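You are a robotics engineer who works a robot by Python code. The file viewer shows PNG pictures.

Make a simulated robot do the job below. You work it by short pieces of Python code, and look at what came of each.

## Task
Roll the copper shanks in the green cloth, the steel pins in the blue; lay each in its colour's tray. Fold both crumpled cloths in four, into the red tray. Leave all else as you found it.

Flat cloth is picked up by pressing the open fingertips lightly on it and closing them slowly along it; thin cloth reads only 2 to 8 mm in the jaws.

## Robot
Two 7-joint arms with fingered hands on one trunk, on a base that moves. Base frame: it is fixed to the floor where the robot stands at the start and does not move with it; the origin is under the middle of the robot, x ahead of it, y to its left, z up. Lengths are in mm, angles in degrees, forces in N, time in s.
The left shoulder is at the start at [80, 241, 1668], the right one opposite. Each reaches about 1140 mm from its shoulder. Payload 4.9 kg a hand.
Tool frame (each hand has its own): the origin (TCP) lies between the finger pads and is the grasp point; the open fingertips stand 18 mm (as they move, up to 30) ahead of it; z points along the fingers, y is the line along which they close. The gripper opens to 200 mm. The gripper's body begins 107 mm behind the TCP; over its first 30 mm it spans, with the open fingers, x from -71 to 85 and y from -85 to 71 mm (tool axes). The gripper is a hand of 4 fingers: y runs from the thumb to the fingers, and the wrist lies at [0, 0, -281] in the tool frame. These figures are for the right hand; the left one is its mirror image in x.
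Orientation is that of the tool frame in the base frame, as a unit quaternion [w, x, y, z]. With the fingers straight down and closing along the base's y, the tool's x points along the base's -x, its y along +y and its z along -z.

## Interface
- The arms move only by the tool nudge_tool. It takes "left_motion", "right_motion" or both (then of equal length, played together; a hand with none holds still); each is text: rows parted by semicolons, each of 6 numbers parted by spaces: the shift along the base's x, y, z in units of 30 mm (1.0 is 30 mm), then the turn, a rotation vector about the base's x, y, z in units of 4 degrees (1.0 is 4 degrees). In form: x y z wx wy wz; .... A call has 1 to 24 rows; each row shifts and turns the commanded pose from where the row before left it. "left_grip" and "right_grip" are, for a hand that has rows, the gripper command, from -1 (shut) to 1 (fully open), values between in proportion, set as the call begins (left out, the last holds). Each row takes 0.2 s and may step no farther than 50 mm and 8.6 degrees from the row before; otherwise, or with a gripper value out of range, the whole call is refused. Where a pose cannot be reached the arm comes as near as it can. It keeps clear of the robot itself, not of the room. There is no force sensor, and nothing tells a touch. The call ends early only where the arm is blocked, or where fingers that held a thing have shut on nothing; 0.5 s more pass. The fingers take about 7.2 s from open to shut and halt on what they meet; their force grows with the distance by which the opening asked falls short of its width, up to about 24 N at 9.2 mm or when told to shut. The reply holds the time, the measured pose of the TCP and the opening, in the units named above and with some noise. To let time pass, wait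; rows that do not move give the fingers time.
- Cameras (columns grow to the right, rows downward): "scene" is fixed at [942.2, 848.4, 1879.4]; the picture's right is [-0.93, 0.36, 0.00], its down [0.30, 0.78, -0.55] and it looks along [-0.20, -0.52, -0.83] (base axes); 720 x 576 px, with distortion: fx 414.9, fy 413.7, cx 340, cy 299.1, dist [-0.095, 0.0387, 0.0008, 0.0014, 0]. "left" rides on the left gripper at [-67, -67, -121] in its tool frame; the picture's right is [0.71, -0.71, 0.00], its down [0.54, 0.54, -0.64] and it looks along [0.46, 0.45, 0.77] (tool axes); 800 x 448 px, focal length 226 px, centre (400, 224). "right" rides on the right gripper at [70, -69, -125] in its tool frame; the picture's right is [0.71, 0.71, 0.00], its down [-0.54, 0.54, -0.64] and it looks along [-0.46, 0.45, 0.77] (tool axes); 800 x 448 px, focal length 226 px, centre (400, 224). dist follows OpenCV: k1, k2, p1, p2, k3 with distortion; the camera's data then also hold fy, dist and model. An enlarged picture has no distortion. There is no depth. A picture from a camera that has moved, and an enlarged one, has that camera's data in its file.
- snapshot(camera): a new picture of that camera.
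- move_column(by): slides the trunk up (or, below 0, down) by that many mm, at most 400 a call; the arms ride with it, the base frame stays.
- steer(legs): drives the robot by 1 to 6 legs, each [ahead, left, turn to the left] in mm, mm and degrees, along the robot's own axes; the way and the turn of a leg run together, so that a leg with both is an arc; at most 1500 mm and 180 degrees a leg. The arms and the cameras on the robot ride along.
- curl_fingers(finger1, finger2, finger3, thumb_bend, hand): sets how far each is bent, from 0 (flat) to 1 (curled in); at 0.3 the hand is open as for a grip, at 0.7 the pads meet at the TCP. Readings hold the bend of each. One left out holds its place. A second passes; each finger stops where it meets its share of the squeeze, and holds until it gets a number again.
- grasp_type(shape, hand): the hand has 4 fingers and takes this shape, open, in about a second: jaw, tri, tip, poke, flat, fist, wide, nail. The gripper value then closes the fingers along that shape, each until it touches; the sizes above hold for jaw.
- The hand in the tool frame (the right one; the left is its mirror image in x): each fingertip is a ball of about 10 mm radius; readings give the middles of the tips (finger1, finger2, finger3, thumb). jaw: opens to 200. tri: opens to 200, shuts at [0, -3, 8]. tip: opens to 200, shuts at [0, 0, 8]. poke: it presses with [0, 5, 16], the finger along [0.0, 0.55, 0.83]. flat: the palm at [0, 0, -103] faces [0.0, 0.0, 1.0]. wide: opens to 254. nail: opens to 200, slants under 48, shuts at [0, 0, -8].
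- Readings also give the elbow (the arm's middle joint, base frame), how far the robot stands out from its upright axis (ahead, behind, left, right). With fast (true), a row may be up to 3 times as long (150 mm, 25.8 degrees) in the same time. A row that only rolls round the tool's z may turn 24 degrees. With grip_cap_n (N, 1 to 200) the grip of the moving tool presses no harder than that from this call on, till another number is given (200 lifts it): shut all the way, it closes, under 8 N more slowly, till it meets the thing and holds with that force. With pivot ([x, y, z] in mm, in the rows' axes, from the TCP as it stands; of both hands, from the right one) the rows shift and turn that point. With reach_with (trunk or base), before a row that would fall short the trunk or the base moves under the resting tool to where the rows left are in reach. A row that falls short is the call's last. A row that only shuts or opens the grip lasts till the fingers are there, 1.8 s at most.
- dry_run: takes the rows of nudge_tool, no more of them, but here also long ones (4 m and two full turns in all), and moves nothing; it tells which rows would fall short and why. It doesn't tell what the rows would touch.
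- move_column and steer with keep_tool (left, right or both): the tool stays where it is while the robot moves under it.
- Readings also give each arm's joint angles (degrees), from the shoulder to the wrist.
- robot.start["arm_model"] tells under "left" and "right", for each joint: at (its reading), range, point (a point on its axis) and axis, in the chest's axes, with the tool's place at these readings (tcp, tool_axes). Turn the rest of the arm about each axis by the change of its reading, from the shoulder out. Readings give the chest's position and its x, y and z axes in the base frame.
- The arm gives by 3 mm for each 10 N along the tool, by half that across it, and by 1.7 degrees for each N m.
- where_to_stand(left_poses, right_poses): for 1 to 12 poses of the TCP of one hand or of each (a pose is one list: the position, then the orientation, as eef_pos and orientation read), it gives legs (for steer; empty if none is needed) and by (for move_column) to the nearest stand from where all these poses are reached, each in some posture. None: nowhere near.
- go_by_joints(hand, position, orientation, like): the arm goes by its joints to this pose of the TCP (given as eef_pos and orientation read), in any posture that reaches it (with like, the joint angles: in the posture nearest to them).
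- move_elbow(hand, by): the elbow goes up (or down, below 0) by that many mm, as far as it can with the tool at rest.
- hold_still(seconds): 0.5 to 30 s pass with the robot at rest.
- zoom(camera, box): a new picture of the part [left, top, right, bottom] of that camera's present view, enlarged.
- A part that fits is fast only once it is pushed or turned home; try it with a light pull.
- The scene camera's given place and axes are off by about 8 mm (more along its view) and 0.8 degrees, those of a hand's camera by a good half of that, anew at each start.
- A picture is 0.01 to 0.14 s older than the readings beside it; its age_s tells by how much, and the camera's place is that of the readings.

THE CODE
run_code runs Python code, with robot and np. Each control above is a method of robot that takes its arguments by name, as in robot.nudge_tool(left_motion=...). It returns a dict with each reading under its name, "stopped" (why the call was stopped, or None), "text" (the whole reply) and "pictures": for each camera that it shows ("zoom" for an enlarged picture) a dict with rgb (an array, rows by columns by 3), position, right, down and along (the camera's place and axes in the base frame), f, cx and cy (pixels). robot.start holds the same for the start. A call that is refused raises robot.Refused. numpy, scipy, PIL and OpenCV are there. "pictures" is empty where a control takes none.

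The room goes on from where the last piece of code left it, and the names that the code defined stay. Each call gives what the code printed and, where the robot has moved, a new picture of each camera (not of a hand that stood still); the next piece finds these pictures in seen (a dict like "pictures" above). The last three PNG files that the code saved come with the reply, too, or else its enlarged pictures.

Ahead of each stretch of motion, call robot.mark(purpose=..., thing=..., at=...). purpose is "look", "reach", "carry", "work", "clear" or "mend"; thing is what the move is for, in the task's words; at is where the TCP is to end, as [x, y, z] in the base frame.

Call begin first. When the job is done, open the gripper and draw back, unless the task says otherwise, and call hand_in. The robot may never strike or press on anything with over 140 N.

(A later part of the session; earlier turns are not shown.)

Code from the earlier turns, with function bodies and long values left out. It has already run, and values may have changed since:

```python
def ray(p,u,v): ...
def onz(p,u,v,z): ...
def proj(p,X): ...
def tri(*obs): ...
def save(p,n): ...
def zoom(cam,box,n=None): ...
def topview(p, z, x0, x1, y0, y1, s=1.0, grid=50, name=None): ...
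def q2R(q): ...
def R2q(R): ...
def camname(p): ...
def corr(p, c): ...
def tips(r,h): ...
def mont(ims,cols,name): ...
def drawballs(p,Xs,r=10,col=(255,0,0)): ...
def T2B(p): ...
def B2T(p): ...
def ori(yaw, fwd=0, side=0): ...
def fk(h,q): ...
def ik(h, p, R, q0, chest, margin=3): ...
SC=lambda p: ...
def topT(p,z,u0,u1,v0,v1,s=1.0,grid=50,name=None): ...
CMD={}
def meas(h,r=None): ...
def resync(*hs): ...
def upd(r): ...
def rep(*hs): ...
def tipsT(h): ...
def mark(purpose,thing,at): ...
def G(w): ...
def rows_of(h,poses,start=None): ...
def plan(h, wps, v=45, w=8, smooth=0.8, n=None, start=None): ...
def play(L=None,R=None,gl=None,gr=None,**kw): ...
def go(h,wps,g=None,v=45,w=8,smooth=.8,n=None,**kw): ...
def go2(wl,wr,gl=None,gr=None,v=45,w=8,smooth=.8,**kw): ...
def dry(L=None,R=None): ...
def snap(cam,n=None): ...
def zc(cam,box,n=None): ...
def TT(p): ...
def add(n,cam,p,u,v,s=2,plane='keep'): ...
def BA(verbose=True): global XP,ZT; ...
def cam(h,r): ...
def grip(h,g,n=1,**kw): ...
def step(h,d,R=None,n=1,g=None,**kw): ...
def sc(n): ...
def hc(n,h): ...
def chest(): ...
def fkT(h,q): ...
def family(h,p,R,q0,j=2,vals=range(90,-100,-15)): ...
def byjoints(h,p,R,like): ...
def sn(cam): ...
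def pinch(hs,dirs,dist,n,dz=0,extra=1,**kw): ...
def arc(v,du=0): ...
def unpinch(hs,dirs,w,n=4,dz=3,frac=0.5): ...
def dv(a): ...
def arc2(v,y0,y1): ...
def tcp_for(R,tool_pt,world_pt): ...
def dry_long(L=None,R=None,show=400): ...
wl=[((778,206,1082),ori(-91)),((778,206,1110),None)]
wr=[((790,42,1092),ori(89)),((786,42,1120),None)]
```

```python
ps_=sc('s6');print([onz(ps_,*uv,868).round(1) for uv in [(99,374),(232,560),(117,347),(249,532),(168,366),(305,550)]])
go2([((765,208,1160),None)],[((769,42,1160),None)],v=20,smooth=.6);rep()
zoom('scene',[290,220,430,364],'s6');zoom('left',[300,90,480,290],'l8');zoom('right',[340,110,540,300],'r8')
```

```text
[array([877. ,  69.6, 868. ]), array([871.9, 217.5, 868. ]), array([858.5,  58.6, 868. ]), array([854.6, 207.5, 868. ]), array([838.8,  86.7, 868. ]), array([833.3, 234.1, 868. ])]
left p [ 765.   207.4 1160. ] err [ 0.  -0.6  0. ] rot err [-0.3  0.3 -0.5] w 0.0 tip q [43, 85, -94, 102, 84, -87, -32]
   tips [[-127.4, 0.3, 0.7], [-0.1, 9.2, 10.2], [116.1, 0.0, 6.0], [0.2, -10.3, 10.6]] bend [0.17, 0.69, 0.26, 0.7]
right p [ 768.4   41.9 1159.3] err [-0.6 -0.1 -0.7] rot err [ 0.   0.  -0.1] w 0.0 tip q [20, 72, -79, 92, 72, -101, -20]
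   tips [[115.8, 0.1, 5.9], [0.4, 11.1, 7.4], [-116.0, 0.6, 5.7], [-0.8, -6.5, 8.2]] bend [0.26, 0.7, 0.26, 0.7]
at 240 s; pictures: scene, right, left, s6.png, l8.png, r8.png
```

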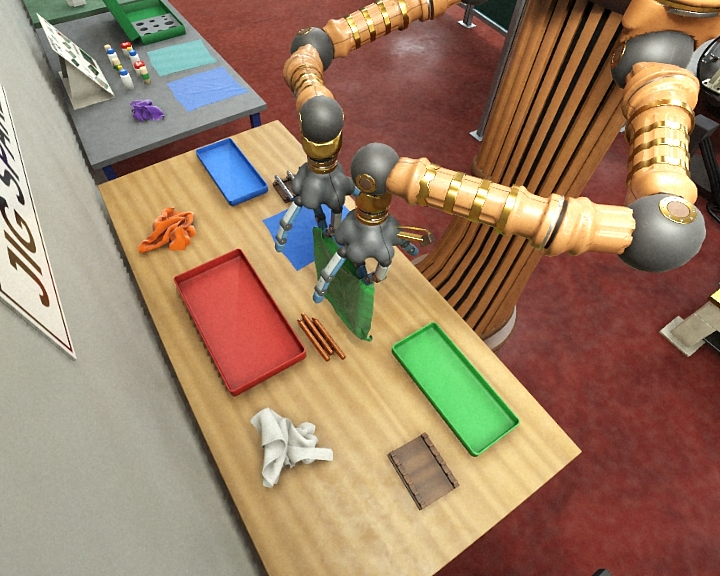

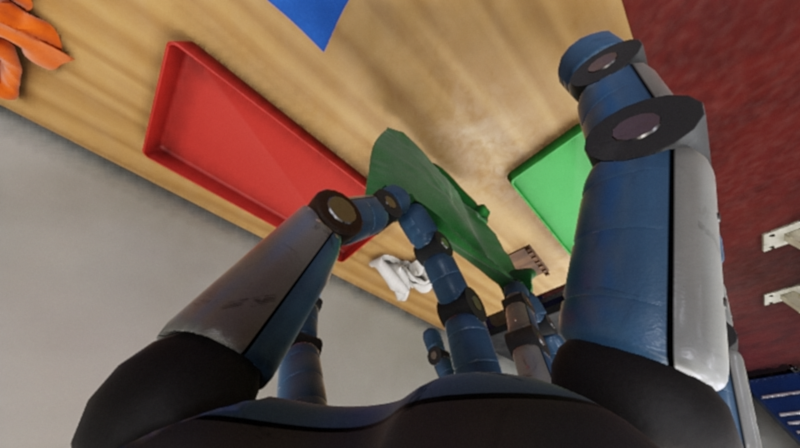

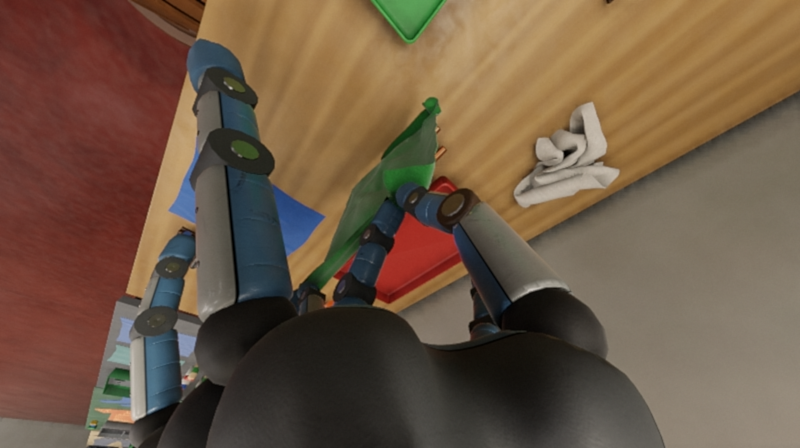

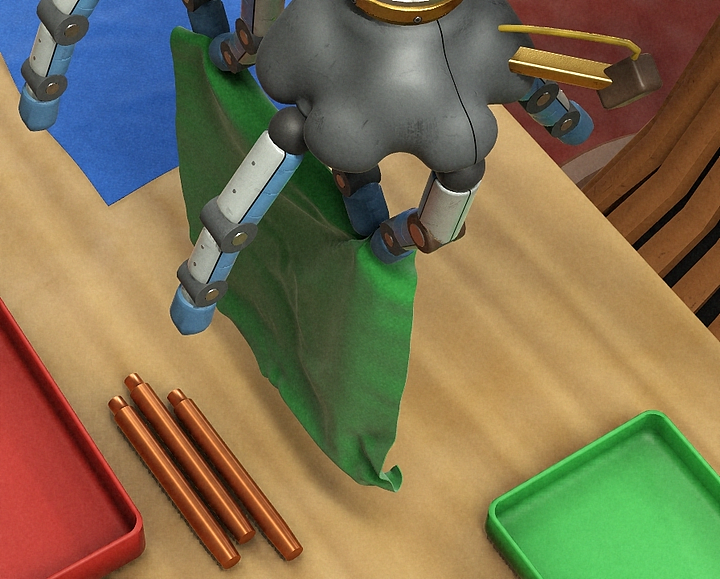

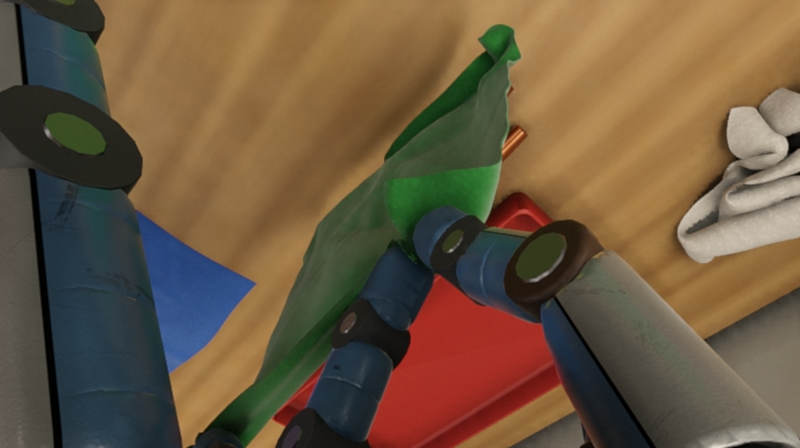

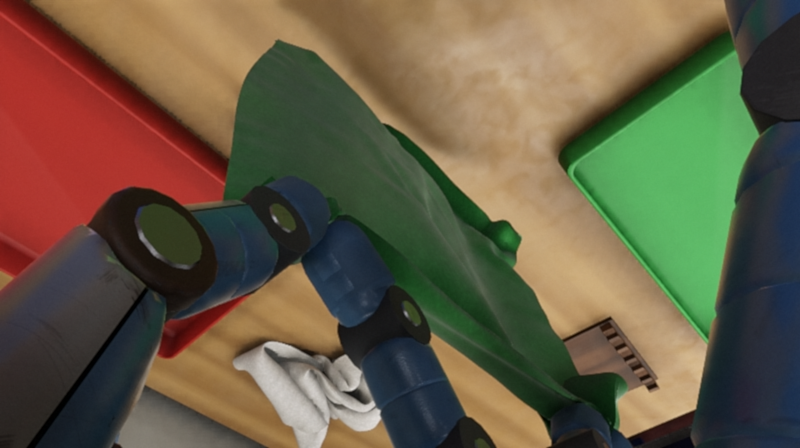

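```python
mark('mend','green cloth',(545,-42,887))
def pair(mid,th,half=83,yl=-91,yr=89):
    d=np.array([-np.sin(np.radians(th)),np.cos(np.radians(th)),0])
    return (np.array(mid,float)+half*d,ori(yl+th)),(np.array(mid,float)-half*d,ori(yr+th))
PL=[];PR=[]
N=15
for k in range(1,N+1):
    s=k/N;s=s*s*(3-2*s)*0.6+0.4*s
    mid=np.array([767,125,1160])*(1-s)+np.array([630,250,1160])*s+np.array([0,0,12*np.sin(np.pi*s)])
    a,b=pair(mid,90*s);PL.append(a);PR.append(b)
dry_long(PL,PR,100)
play(PL,PR);rep()
zoom('scene',[320,200,480,360],'s6')
```

```text
every row is in reach
left fingertips at the last pose, as now bent (base frame): [[508.0, 229.0, 11
left p [ 547.5  250.9 1159.6] err [ 0.5  0.9 -0.4] rot err [-0.  -0.2 -0.3] w 0.0 tip q [63, 79, -96, 138, 78, -95, 74]
   tips [[-127.4, 0.3, 0.7], [-0.4, 9.3, 10.0], [116.1, 0.0, 6.0], [0.2, -10.3, 10.6]] bend [0.17, 0.69, 0.26, 0.7]
right p [ 712.2  250.5 1159.1] err [-0.8  0.5 -0.9] rot err [-0.2  0.   0.2] w 0.0 tip q [-3, 78, -84, 78, 77, -94, -99]
   tips [[115.8, 0.1, 5.9], [0.4, 11.1, 7.4], [-116.0, 0.6, 5.7], [-0.8, -6.5, 8.2]] bend [0.26, 0.7, 0.26, 0.7]
at 243 s; pictures: scene, right, left, s6.png
```

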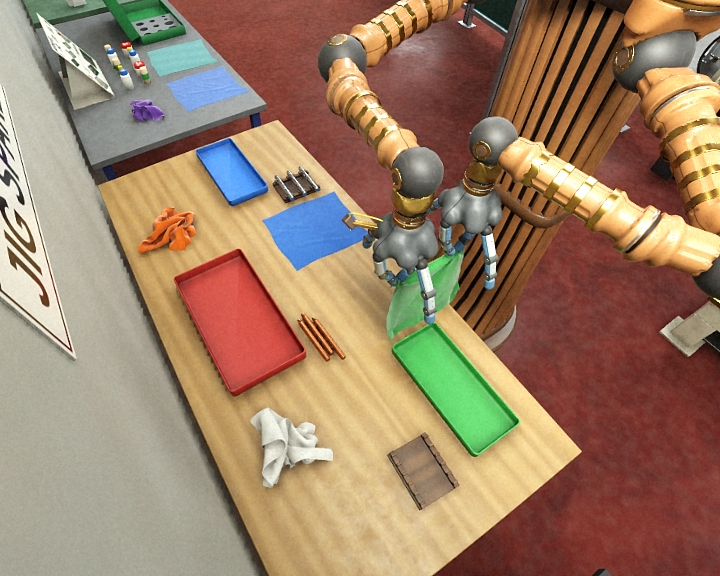

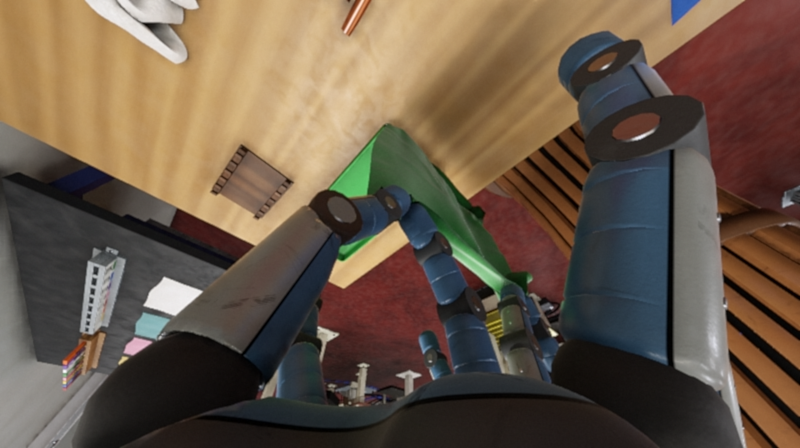

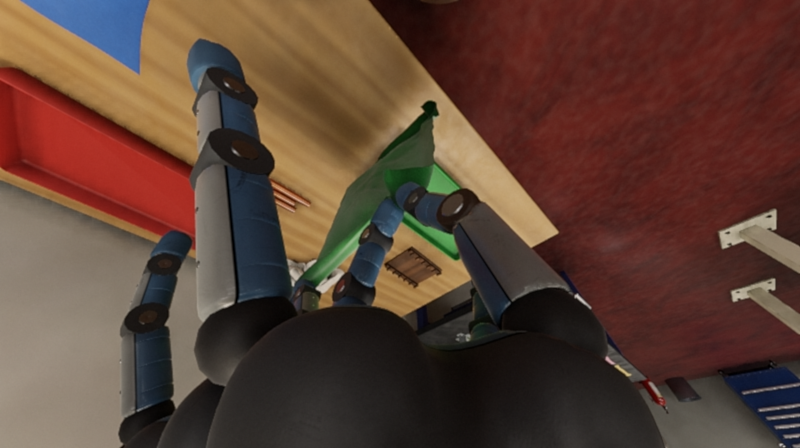

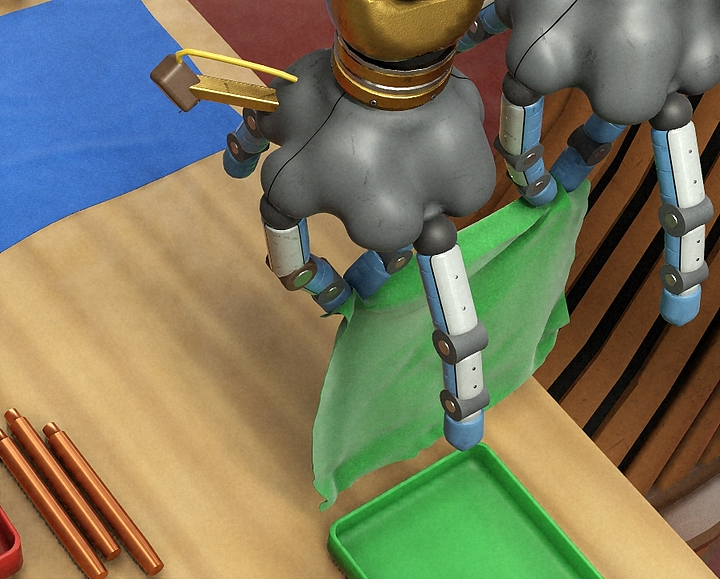

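```python
def lay(u): return [((u,243,1120),None),((u,-15,905),None),((u,-36,884),None,10)]
PL=plan('left',lay(549),v=28,smooth=.7);PR=plan('right',lay(715),v=28,smooth=.7)
dry_long(PL,PR,100)
play(PL,PR);rep()
go2([((549,-37,881),None)],[((715,-37,879.5),None)],n=None,v=5,smooth=.3) if False else go2([((549,-37,881),None)],[((715,-37,879.5),None)],v=5,smooth=.3)
unpinch(['left','right'],[dv(180),dv(0)],30,n=5,dz=-0.5,frac=0.5);rep()
zoom('scene',[300,220,460,348],'s6')
```

```text
every row is in reach
left fingertips at the last pose, as now bent (base frame): [[568.0, -51.0, 88
left p [549.2 -37.  884.5] err [ 0.2 -1.   0.5] rot err [ 0.2 -0.1 -0.3] w 0.0 tip q [23, 54, -108, 104, 51, -84, 87]
   tips [[-127.4, 0.3, 0.7], [-0.4, 9.3, 10.0], [116.1, 0.0, 6.0], [0.2, -10.3, 10.6]] bend [0.17, 0.69, 0.26, 0.7]
right p [714.  -38.  883.3] err [-1.  -2.  -0.7] rot err [0.4 0.  0. ] w 0.0 tip q [31, 62, -106, 89, 61, -76, -113]
   tips [[115.8, 0.1, 5.9], [0.4, 11.1, 7.4], [-116.0, 0.6, 5.7], [-0.8, -6.5, 8.2]] bend [0.26, 0.7, 0.26, 0.7]
left p [534.2 -37.5 880.9] err [ 0.2 -0.5  0.4] rot err [ 0.2 -0.  -0.3] w 30.2 tip q [24, 54, -109, 105, 50, -84, 88]
   tips [[-145.9, 0.0, -13.1], [0.4, 24.4, 7.3], [146.1, -1.2, -13.1], [-0.2, -24.8, 8.2]] bend [0.0, 0.64, 0.0, 0.64]
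right p [728.9 -38.7 879.9] err [-1.1 -1.7  0.9] rot err [0.4 0.  0. ] w 28.9 tip q [30, 62, -104, 86, 62, -75, -115]
   tips [[144.2, -0.3, -12.0], [0.1, 24.4, 7.9], [-146.5, -0.3, -13.4], [0.7, -24.0, 7.6]] bend [0.0, 0.64, 0.0, 0.64]
at 253 s; pictures: scene, right, left, s6.png
```

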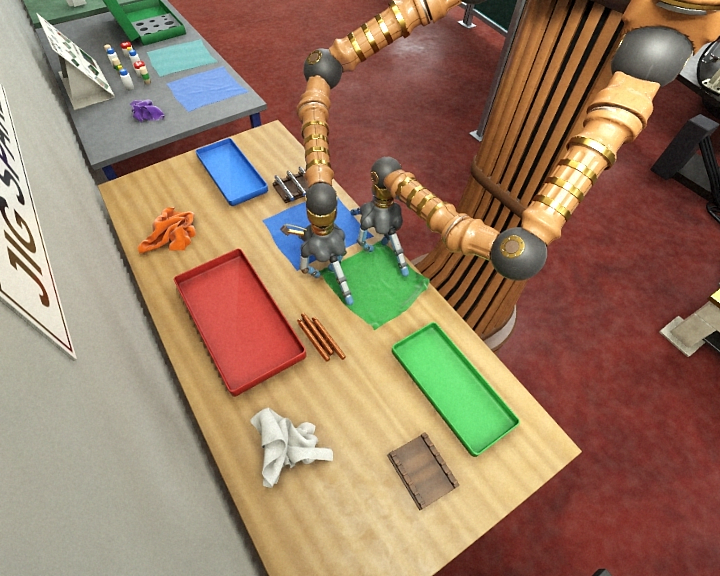

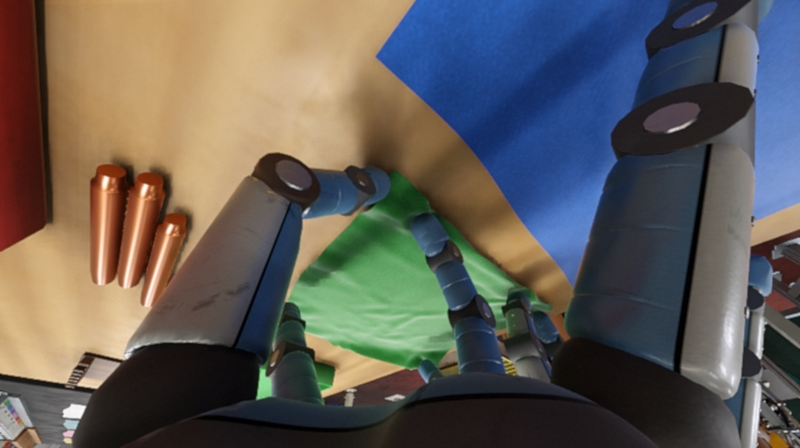

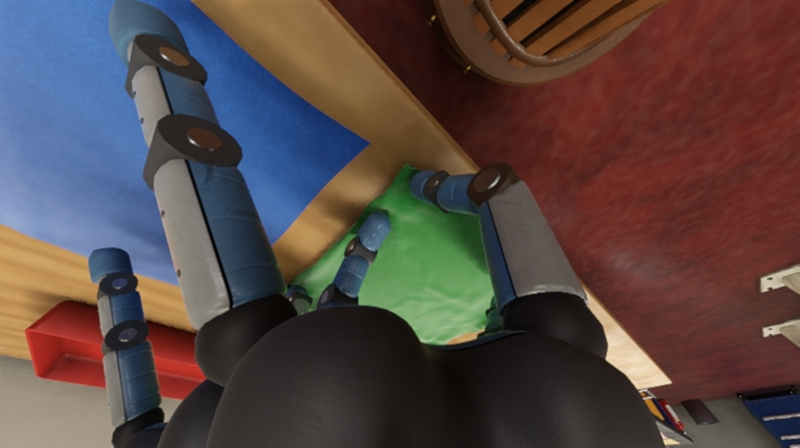

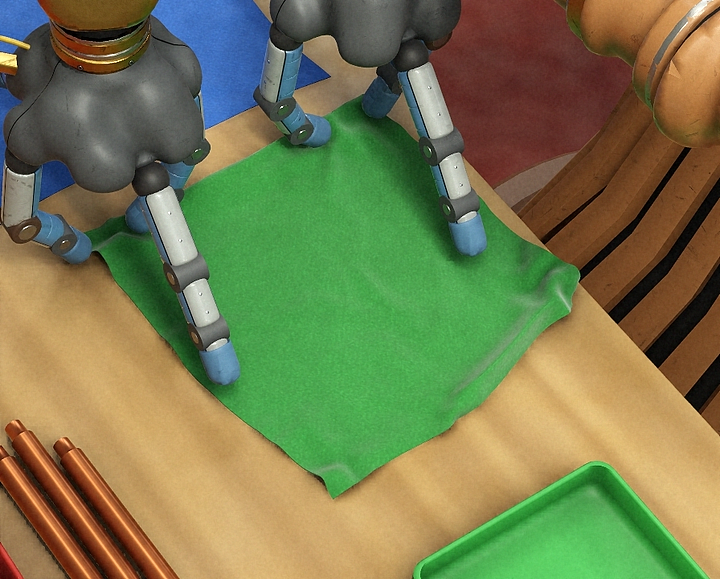

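```python
CMD['right']=(CMD['right'][0]+np.array([-0.9,-1.7,-0.3]),CMD['right'][1]);CMD['left']=(CMD['left'][0]+np.array([0.2,-0.7,0]),CMD['left'][1])
mark('mend','copper shanks',(836,160,880))
wl=[((534,-37,905),None,15),((580,90,950),ori(-25)),((760,150,950),ori(-75)),((836,160,935),ori(-92))]
wr=[((728,-40,905),None,15),((705,-190,950),ori(140)),((600,-230,955),ori(60)),((560,-220,950),ori(17))]
PL=plan('left',wl,n=24);PR=plan('right',wr,n=24)
play(PL,PR,G(175),G(33));rep()
zoom('scene',[295,225,455,373],'s6');zoom('left',[260,90,540,290],'l8')
topview(sc('s6'),862,470,920,-100,290,2,25,'t')
```

```text
left p [835.9 159.5 934.4] err [-0.1 -0.5 -0.6] rot err [ 0.   0.2 -0.1] w 175.4 tip q [27, 76, -110, 73, 81, -67, -42]
   tips [[-143.9, 0.6, -11.0], [-0.2, 97.0, 8.3], [146.1, -1.2, -13.1], [-0.3, -97.8, 9.7]] bend [0.0, 0.35, 0.0, 0.35]
right p [ 560.8 -218.9  950.4] err [0.8 1.1 0.4] rot err [-0.4 -0.1  0.1] w 33.5 tip q [78, 44, -109, 124, 42, -102, 31]
   tips [[144.2, -0.3, -12.0], [-0.9, 26.5, 7.8], [-146.5, -0.3, -13.4], [-0.3, -26.7, 7.6]] bend [0.0, 0.63, 0.0, 0.63]
at 259 s; pictures: scene, right, left, s6.png, l8.png, t.png
```

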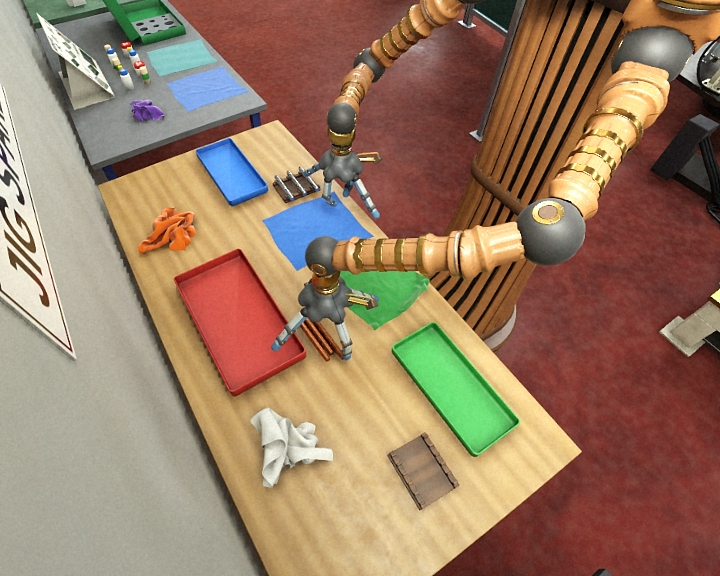

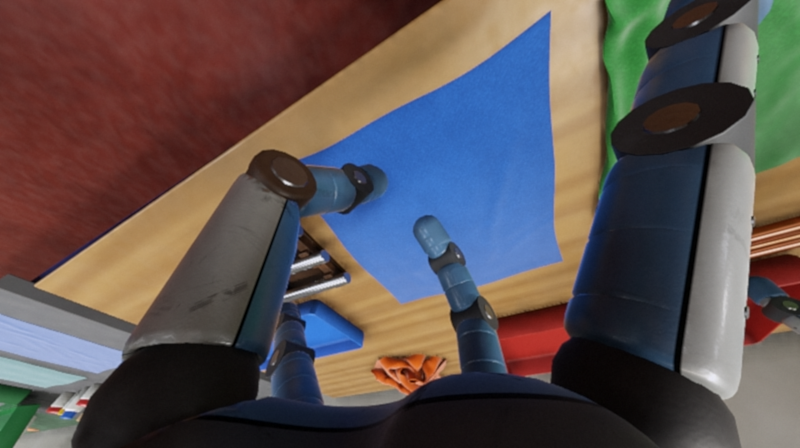

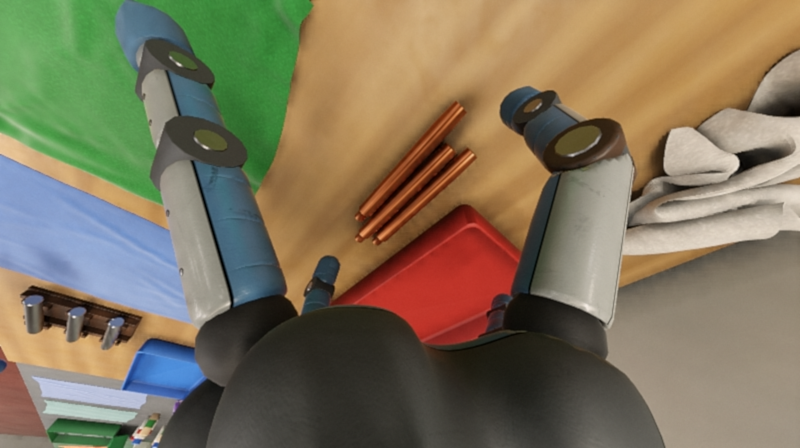

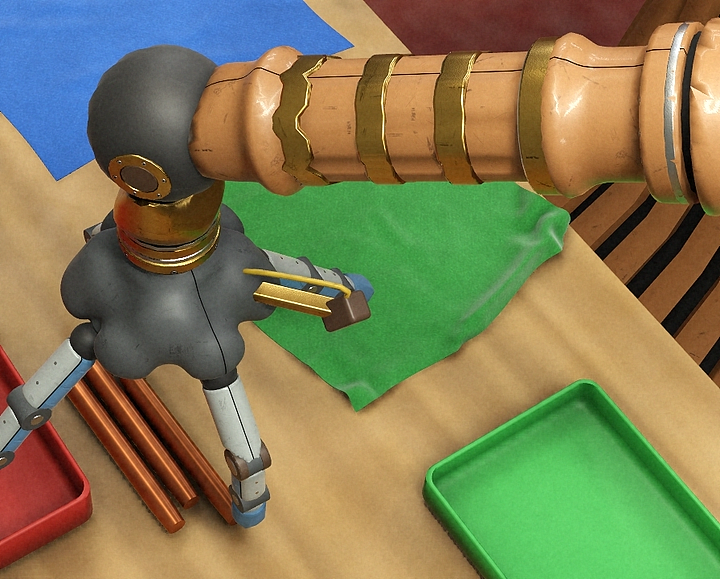

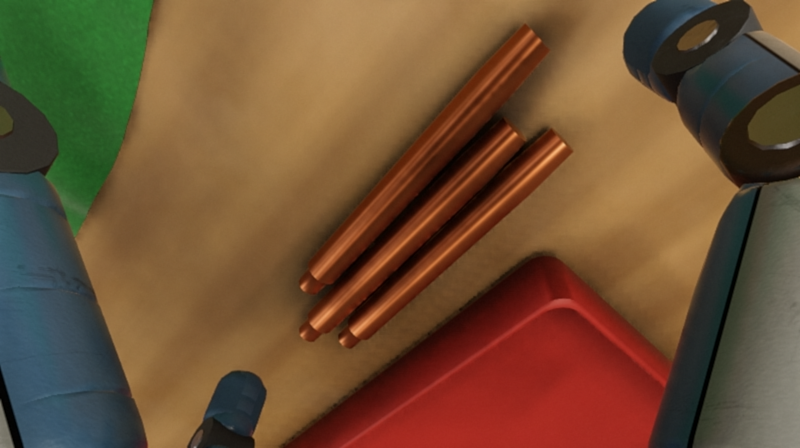

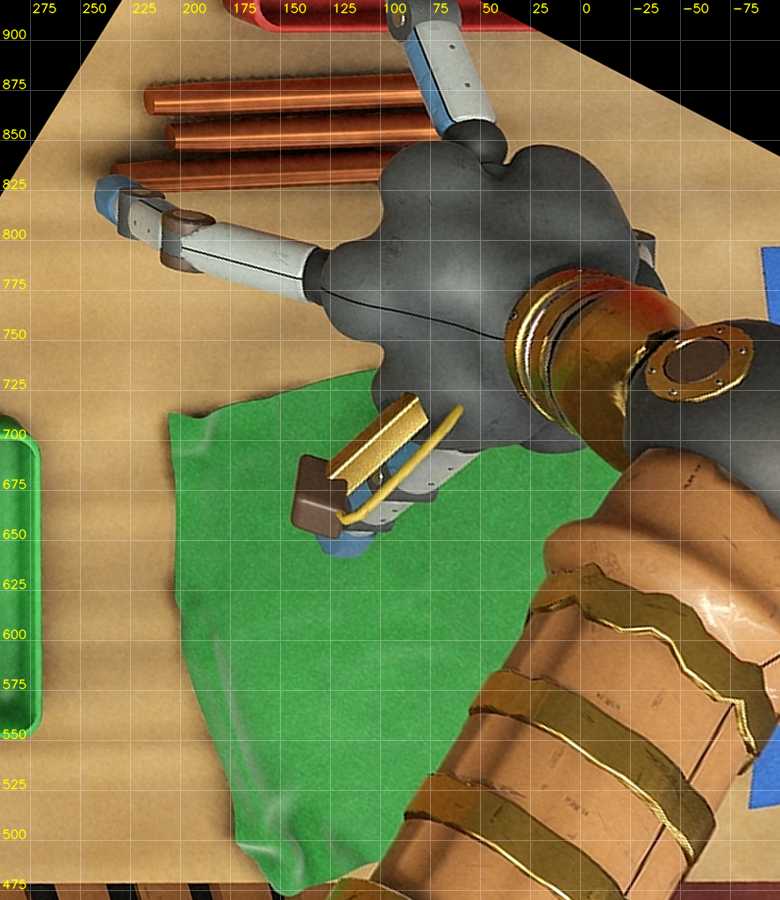

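```python
pl=hc('l8','left')
RODS={}
for n,(a,b) in dict(A=((538,37),(306,287)),B=((513,131),(306,334)),C=((562,140),(345,342))).items():
    A_=onz(pl,*a,868);B_=onz(pl,*b,868);RODS[n]=(A_,B_);d=A_-B_
    print(n,A_.round(1),B_.round(1),((A_+B_)/2).round(1),np.linalg.norm(d).round(1),np.degrees(np.arctan2(d[1],d[0])).round(1))
print('dia',np.linalg.norm(np.cross(onz(pl,527,23,868)-onz(pl,550,50,868),dv(92))))
pr=sn('right');pl2=sn('left')
a=topview(pr,862,460,800,-110,230,2,25);b=topview(pl2,862,460,800,-110,230,2,25)
mont([a,b],2,'t')
```

```text
A [832.5 236.1 868. ] [839.3  85.5 868. ] [835.9 160.8 868. ] 150.7 92.6
B [853. 208. 868.] [858.7  58.7 868. ] [855.9 133.3 868. ] 149.4 92.2
C [870.7 219.2 868. ] [878.3  68.4 868. ] [874.5 143.8 868. ] 151.0 92.9
dia 13.22374421770068
at 259 s; pictures: t.png
```

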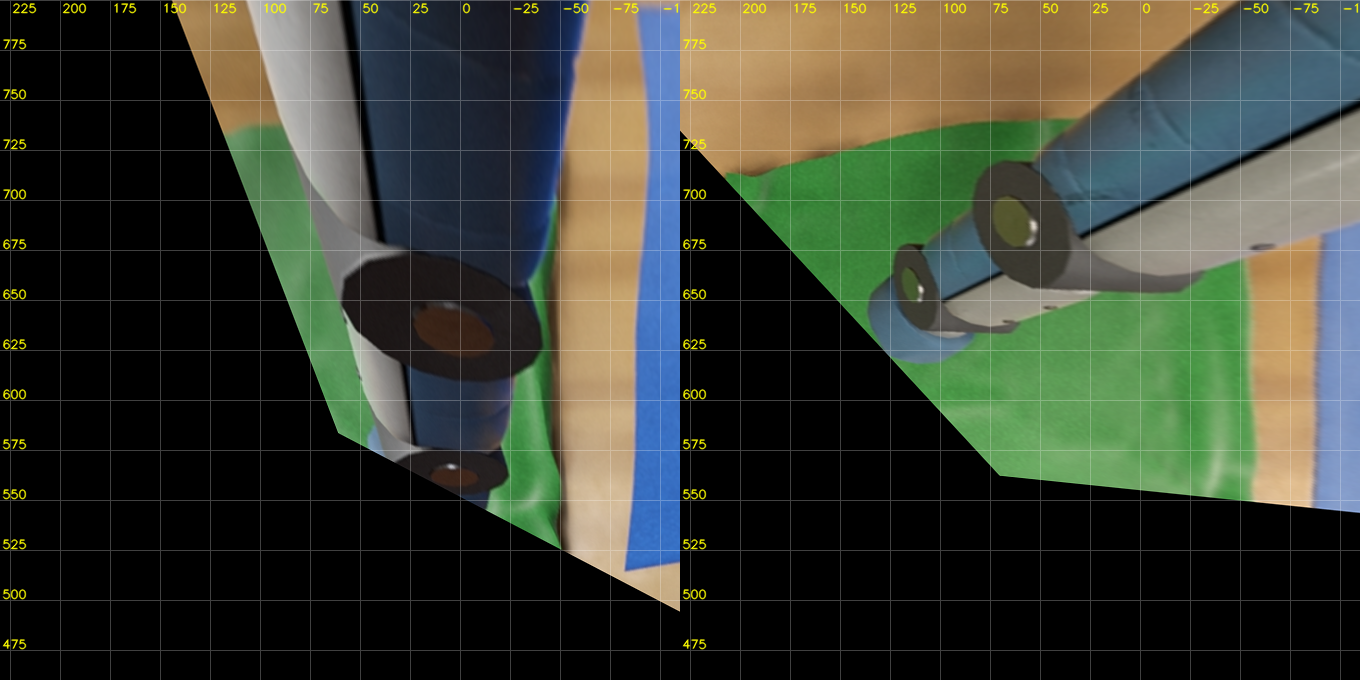

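```python
def endpick(c,ang,h='left'):
    R=ori(ang-180)
    go(h,[((c[0],c[1],900),R),((c[0],c[1],880.2),None,9)],v=25,smooth=.5)
    grip(h,-1,n=1,grip_cap_n=9);rep(h)
endpick((835.9,160.8),92.6)
go('left',[((835.9,160.8,905),None)],v=9,smooth=.5);rep('left')
zoom('left',[280,80,540,300],'l8')
```

```text
left p [835.4 160.9 880. ] err [-0.5  0.1 -0.2] rot err [ 0.4  0.1 -0.1] w 142.3 tip q [25, 71, -111, 67, 79, -64, -39]
   tips [[-132.0, 0.0, -1.8], [0.6, 78.9, 7.6], [133.2, 0.5, -3.9], [0.1, -84.8, 8.1]] bend [0.14, 0.42, 0.14, 0.41]
left p [835.2 160.9 905.1] err [-0.7  0.1  0.1] rot err [ 0.3 -0.  -0.1] w 142.0 tip q [26, 73, -110, 71, 79, -66, -38]
   tips [[-121.8, 0.2, 3.6], [0.2, 80.6, 7.6], [116.7, -0.1, 6.3], [0.1, -84.8, 8.1]] bend [0.21, 0.42, 0.26, 0.41]
at 264 s; pictures: scene, left, l8.png
```

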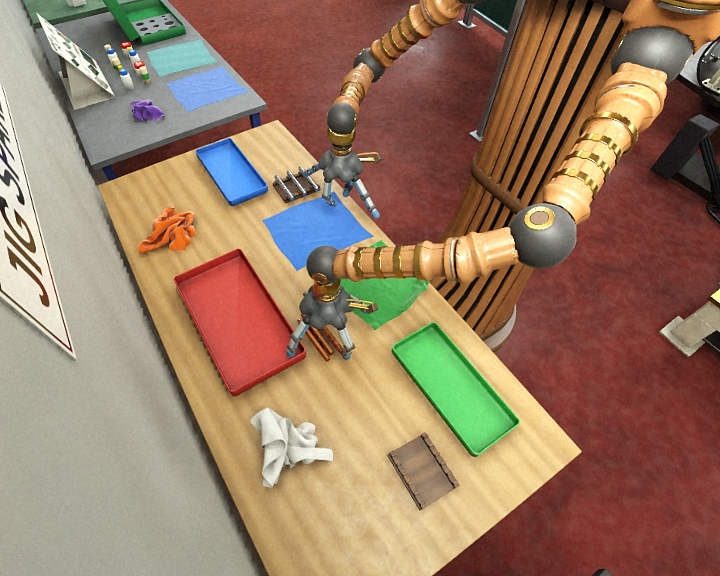

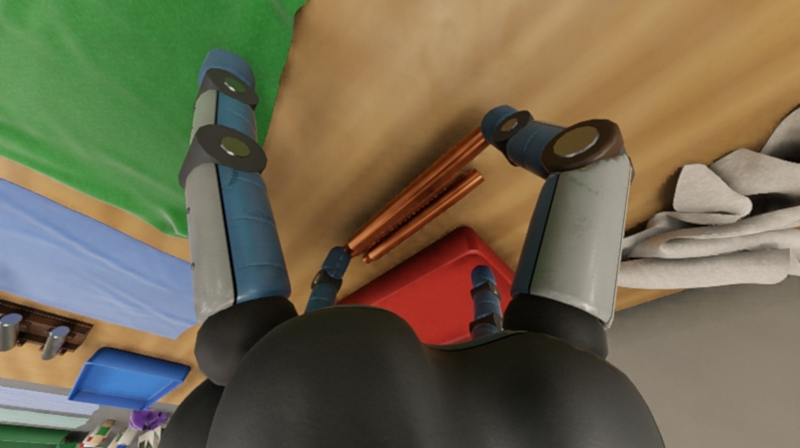

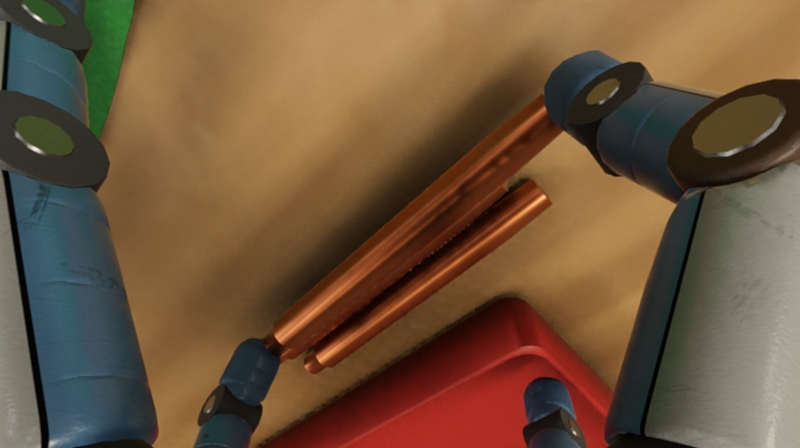

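```python
mark('carry','copper shank',(592,62,881))
go('left',[((835,160,932),None,20),((790,145,938),None),((592,62,925),ori(-84))],v=35);rep('left')
zoom('scene',[320,220,470,348],'s6')
pl2=sn('left')
a=topview(sc('s6'),862,460,800,-110,230,2,25);b=topview(pl2,862,460,800,-110,230,2,25)
mont([a,b],2,'t')
```

```text
left p [591.7  62.5 924.8] err [-0.3  0.5 -0.2] rot err [-0.2  0.1  0.2] w 142.0 tip q [31, 73, -118, 110, 62, -71, 4]
   tips [[-121.8, 0.2, 3.6], [-0.3, 77.9, 7.8], [116.7, -0.1, 6.3], [0.1, -84.8, 8.1]] bend [0.21, 0.42, 0.26, 0.41]
at 267 s; pictures: scene, left, s6.png, t.png
```

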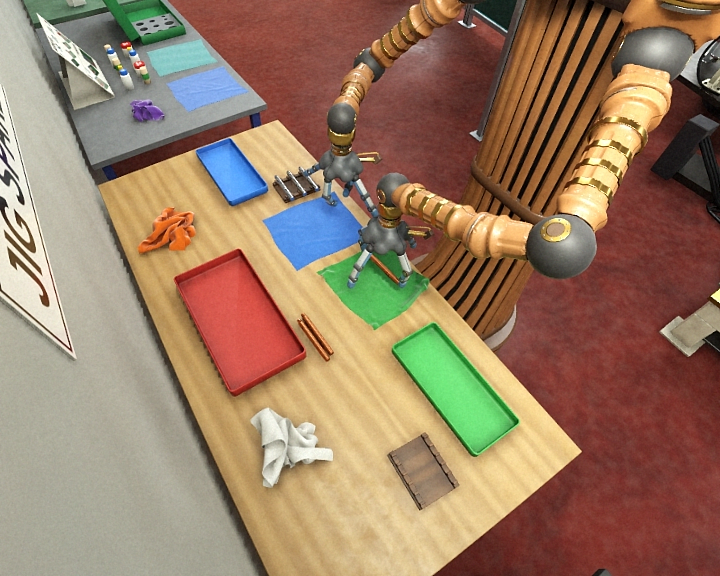

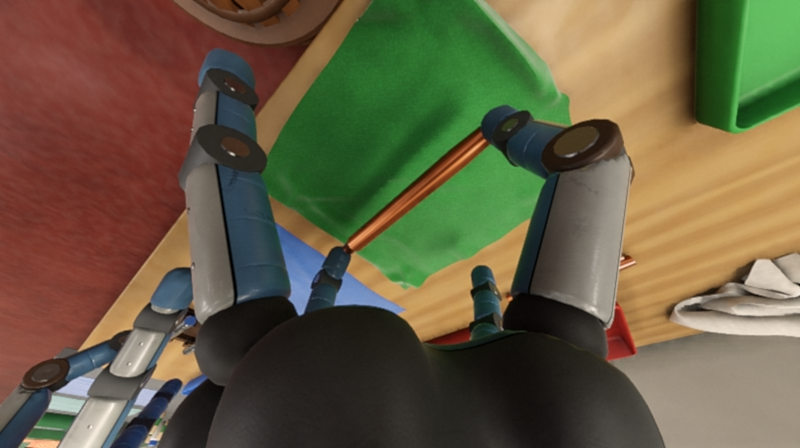

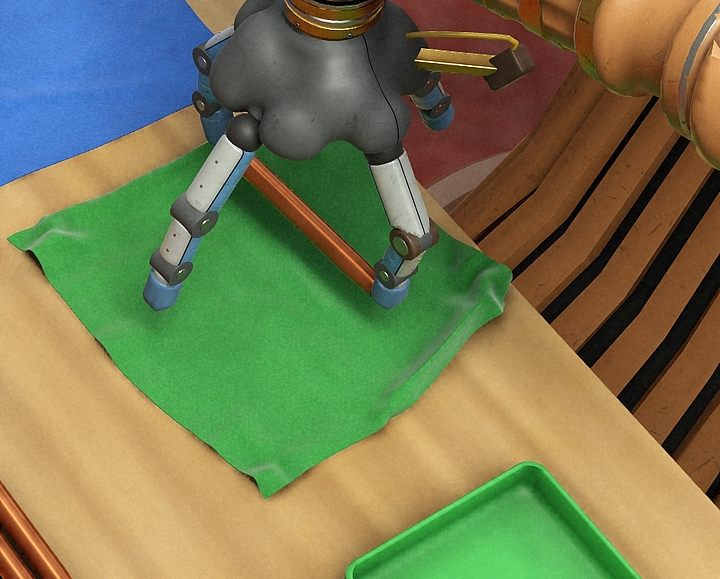

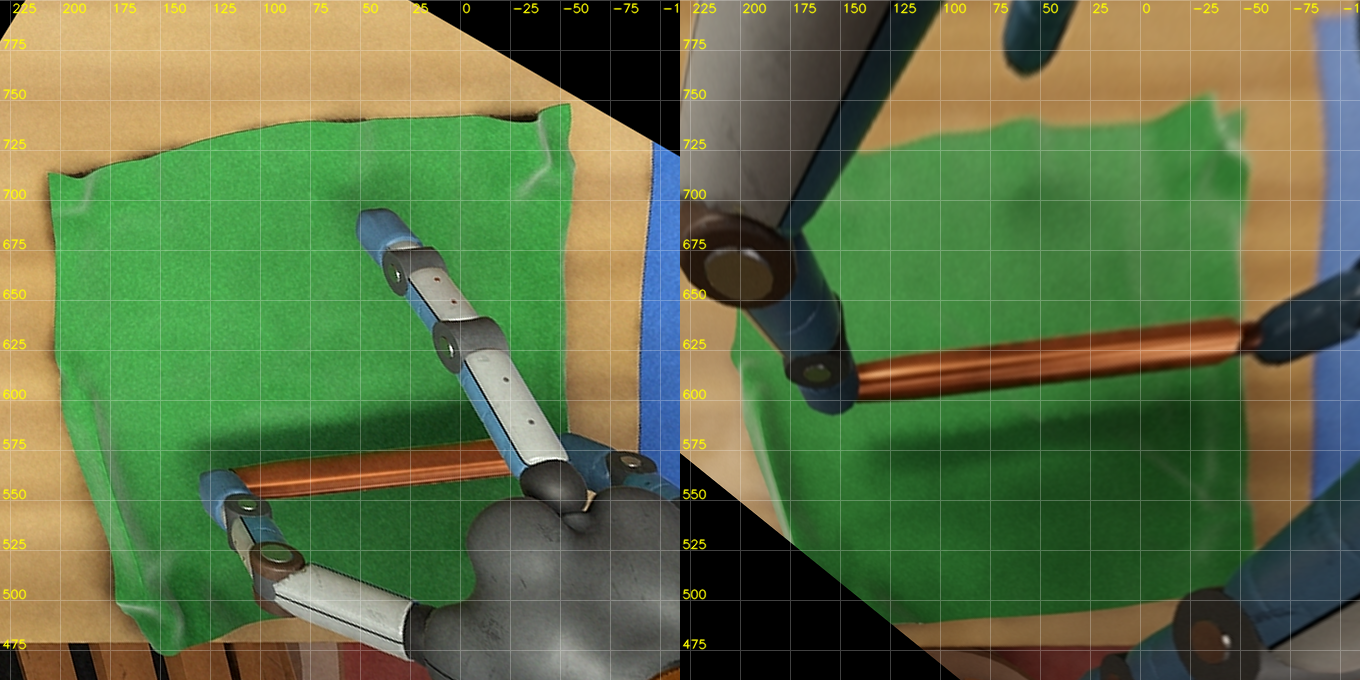

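```python
Rp=ori(-85)
go('left',[((593,67,900),Rp),((593,67,881),None,8)],v=20,smooth=.5);rep('left')
step('left',(0,0,0.5),n=1,g=G(172))
mark('reach','copper shank',(855.9,133.3,880))
go('left',[((593,67,910),None,20),((640,80,935),None),((855.9,133.3,932),ori(-87.8))],v=45);rep('left')
zoom('left',[260,90,540,290],'l8');zoom('scene',[320,220,470,348],'s6')
```

```text
left p [592.4  67.1 881. ] err [-0.6  0.1  0. ] rot err [0.  0.2 0.2] w 141.9 tip q [30, 70, -121, 106, 60, -68, 2]
   tips [[-121.8, 0.2, 3.6], [-0.3, 77.9, 7.8], [116.7, -0.1, 6.3], [0.1, -84.8, 8.1]] bend [0.21, 0.42, 0.26, 0.41]
left p [855.3 133.1 931.1] err [-0.6 -0.2 -0.9] rot err [ 0.   0.1 -0.2] w 172.5 tip q [23, 75, -108, 67, 82, -68, -39]
   tips [[-145.8, -0.5, -12.6], [-0.2, 95.9, 8.0], [146.3, -0.6, -13.3], [-0.2, -96.1, 8.1]] bend [0.0, 0.36, 0.0, 0.36]
at 273 s; pictures: scene, left, l8.png, s6.png
```

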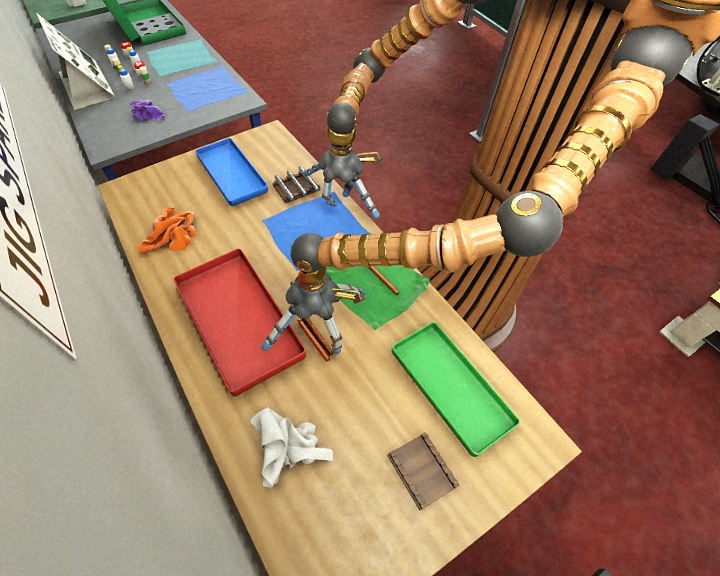

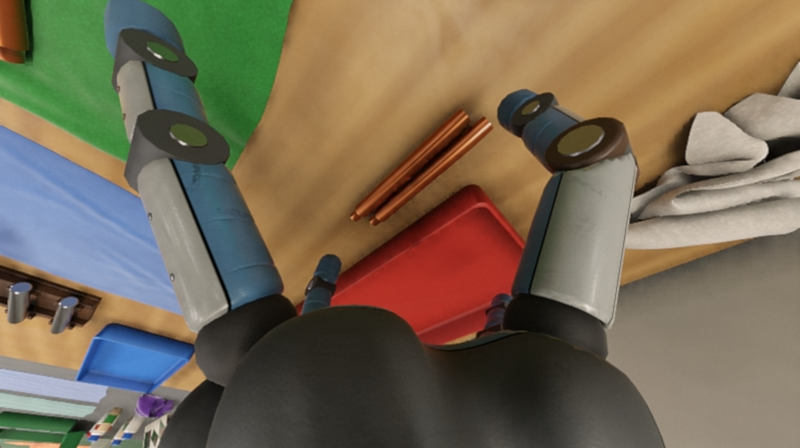

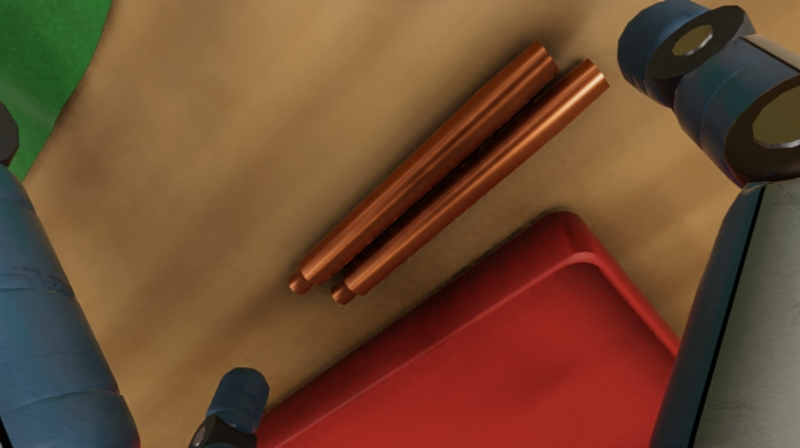

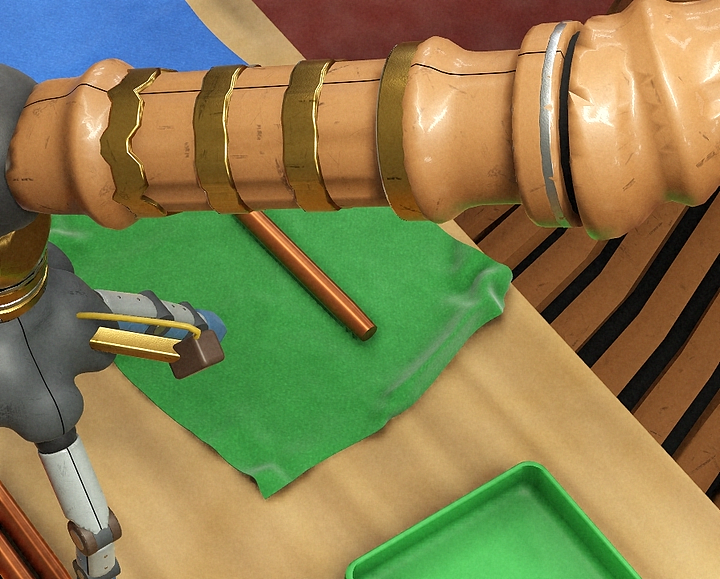

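```python
def rodpose(p,a,b,z=867.5):
    A_=onz(p,*a,z);B_=onz(p,*b,z);d=A_-B_;c=(A_+B_)/2;ang=np.degrees(np.arctan2(d[1],d[0]))
    print(c.round(1),np.linalg.norm(d).round(1),ang.round(1));return c,ang
pl=hc('l8','left')
cB,aB=rodpose(pl,(550,55),(295,287));cC,aC=rodpose(pl,(598,72),(340,297))
print('placed',onz(sc('s6'),369,333,868.5).round(1),onz(sc('s6'),253,213,868.5).round(1))
endpick(cB,aB)
mark('carry','copper shank',(579,66,881))
go('left',[((cB[0],cB[1],905),None,9),((cB[0],cB[1],932),None,20),((800,125,938),None),((590,68,930),Rp),((575,65.5,903),Rp,20)],v=40);rep('left')
zoom('left',[280,80,540,300],'l8');zoom('scene',[340,240,440,325],'s6')
```

```text
[856.2 133.6 867.5] 151.5 92.1
[874.7 144.3 867.5] 149.8 93.1
placed [587.5 142.2 868.5] [595.9  19.8 868.5]
left p [855.4 133.6 880.3] err [-0.8  0.1  0.1] rot err [ 0.2  0.1 -0.1] w 144.2 tip q [20, 71, -109, 61, 81, -64, -42]
   tips [[-136.0, 0.5, -4.5], [-0.1, 80.2, 7.6], [136.4, 0.3, -5.8], [0.2, -83.5, 7.5]] bend [0.12, 0.42, 0.12, 0.41]
left p [573.6  65.6 902.4] err [-1.4  0.1 -0.6] rot err [-0.1  0.2 -0.2] w 155.4 tip q [31, 71, -121, 111, 60, -70, 5]
   tips [[-115.6, 0.0, 6.4], [-0.1, 80.2, 7.6], [116.4, -0.7, 6.4], [0.2, -83.5, 7.5]] bend [0.26, 0.42, 0.26, 0.37]
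at 281 s; pictures: scene, left, l8.png, s6.png
```

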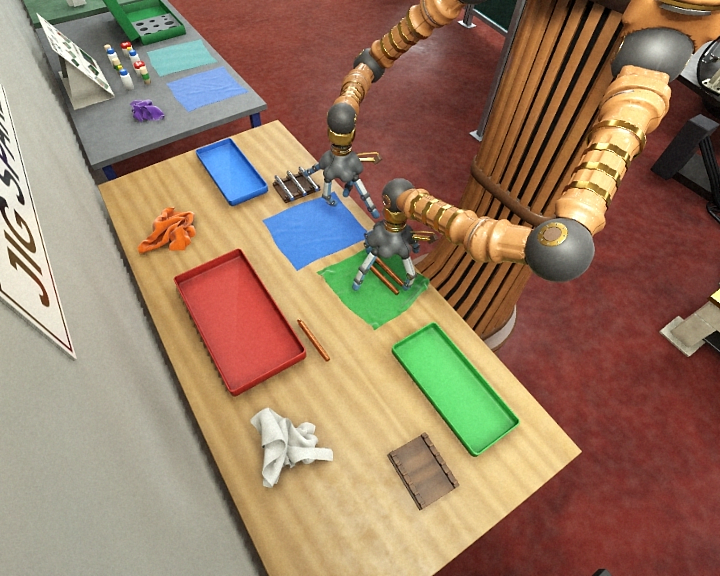

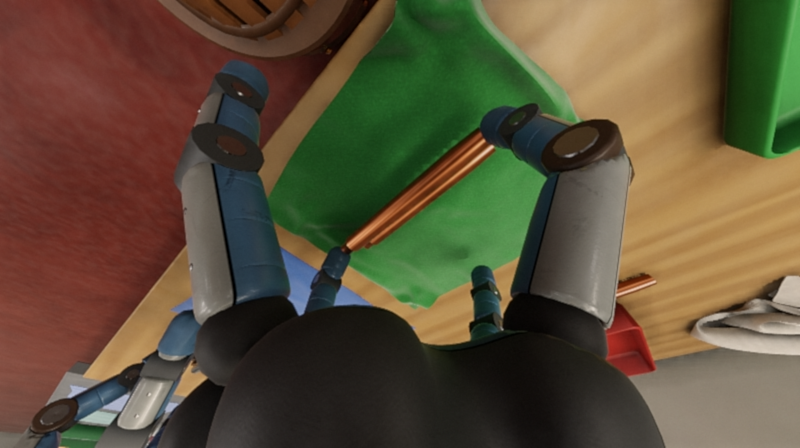

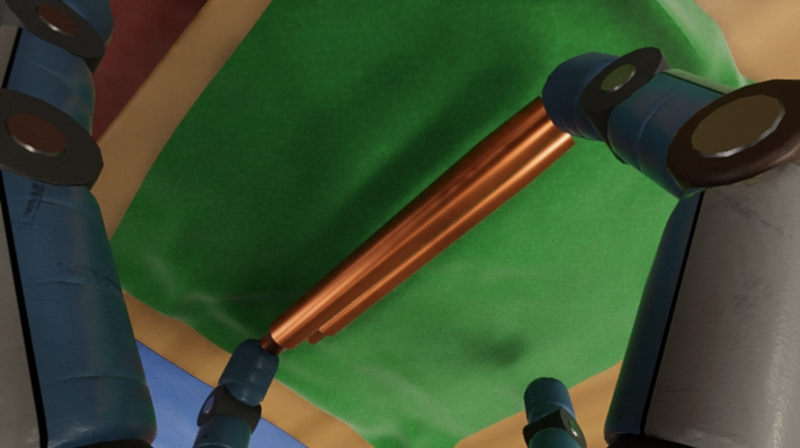

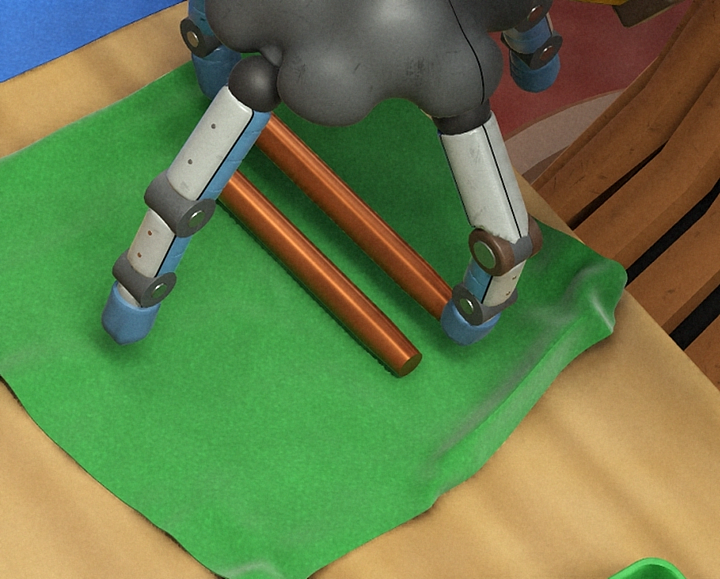

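```python
Rp=ori(-86)
go('left',[((576,65,882),Rp,8),((581.5,65.3,881.5),None,2.5)],smooth=.4);rep('left')
step('left',(0,0,0),n=1,g=G(172))
zoom('scene',[340,240,440,325],'s6')
mark('reach','copper shank',(cC[0],cC[1],880))
go('left',[((581,65,912),None,18),((640,80,936),None),((cC[0]+0.6,cC[1],932),ori(aC-180))],v=45);rep('left')
zoom('left',[260,90,540,290],'l8');zoom('scene',[340,240,440,325],'s7')
```

```text
left p [580.1  65.7 880.9] err [-1.4  0.4 -0.6] rot err [0.2 0.1 0.2] w 155.4 tip q [30, 70, -122, 108, 59, -69, 3]
   tips [[-115.6, 0.0, 6.4], [-0.1, 80.2, 7.6], [116.4, -0.7, 6.4], [0.2, -83.5, 7.5]] bend [0.26, 0.42, 0.26, 0.37]
left p [874.6 143.8 931.5] err [-0.7 -0.5 -0.5] rot err [ 0.   0.3 -0.2] w 172.4 tip q [21, 75, -108, 63, 84, -68, -42]
   tips [[-143.9, -0.5, -10.8], [-0.2, 95.1, 8.2], [145.3, -0.4, -13.4], [-0.4, -95.7, 8.2]] bend [0.0, 0.36, 0.0, 0.36]
at 286 s; pictures: scene, left, s6.png, l8.png, s7.png
```

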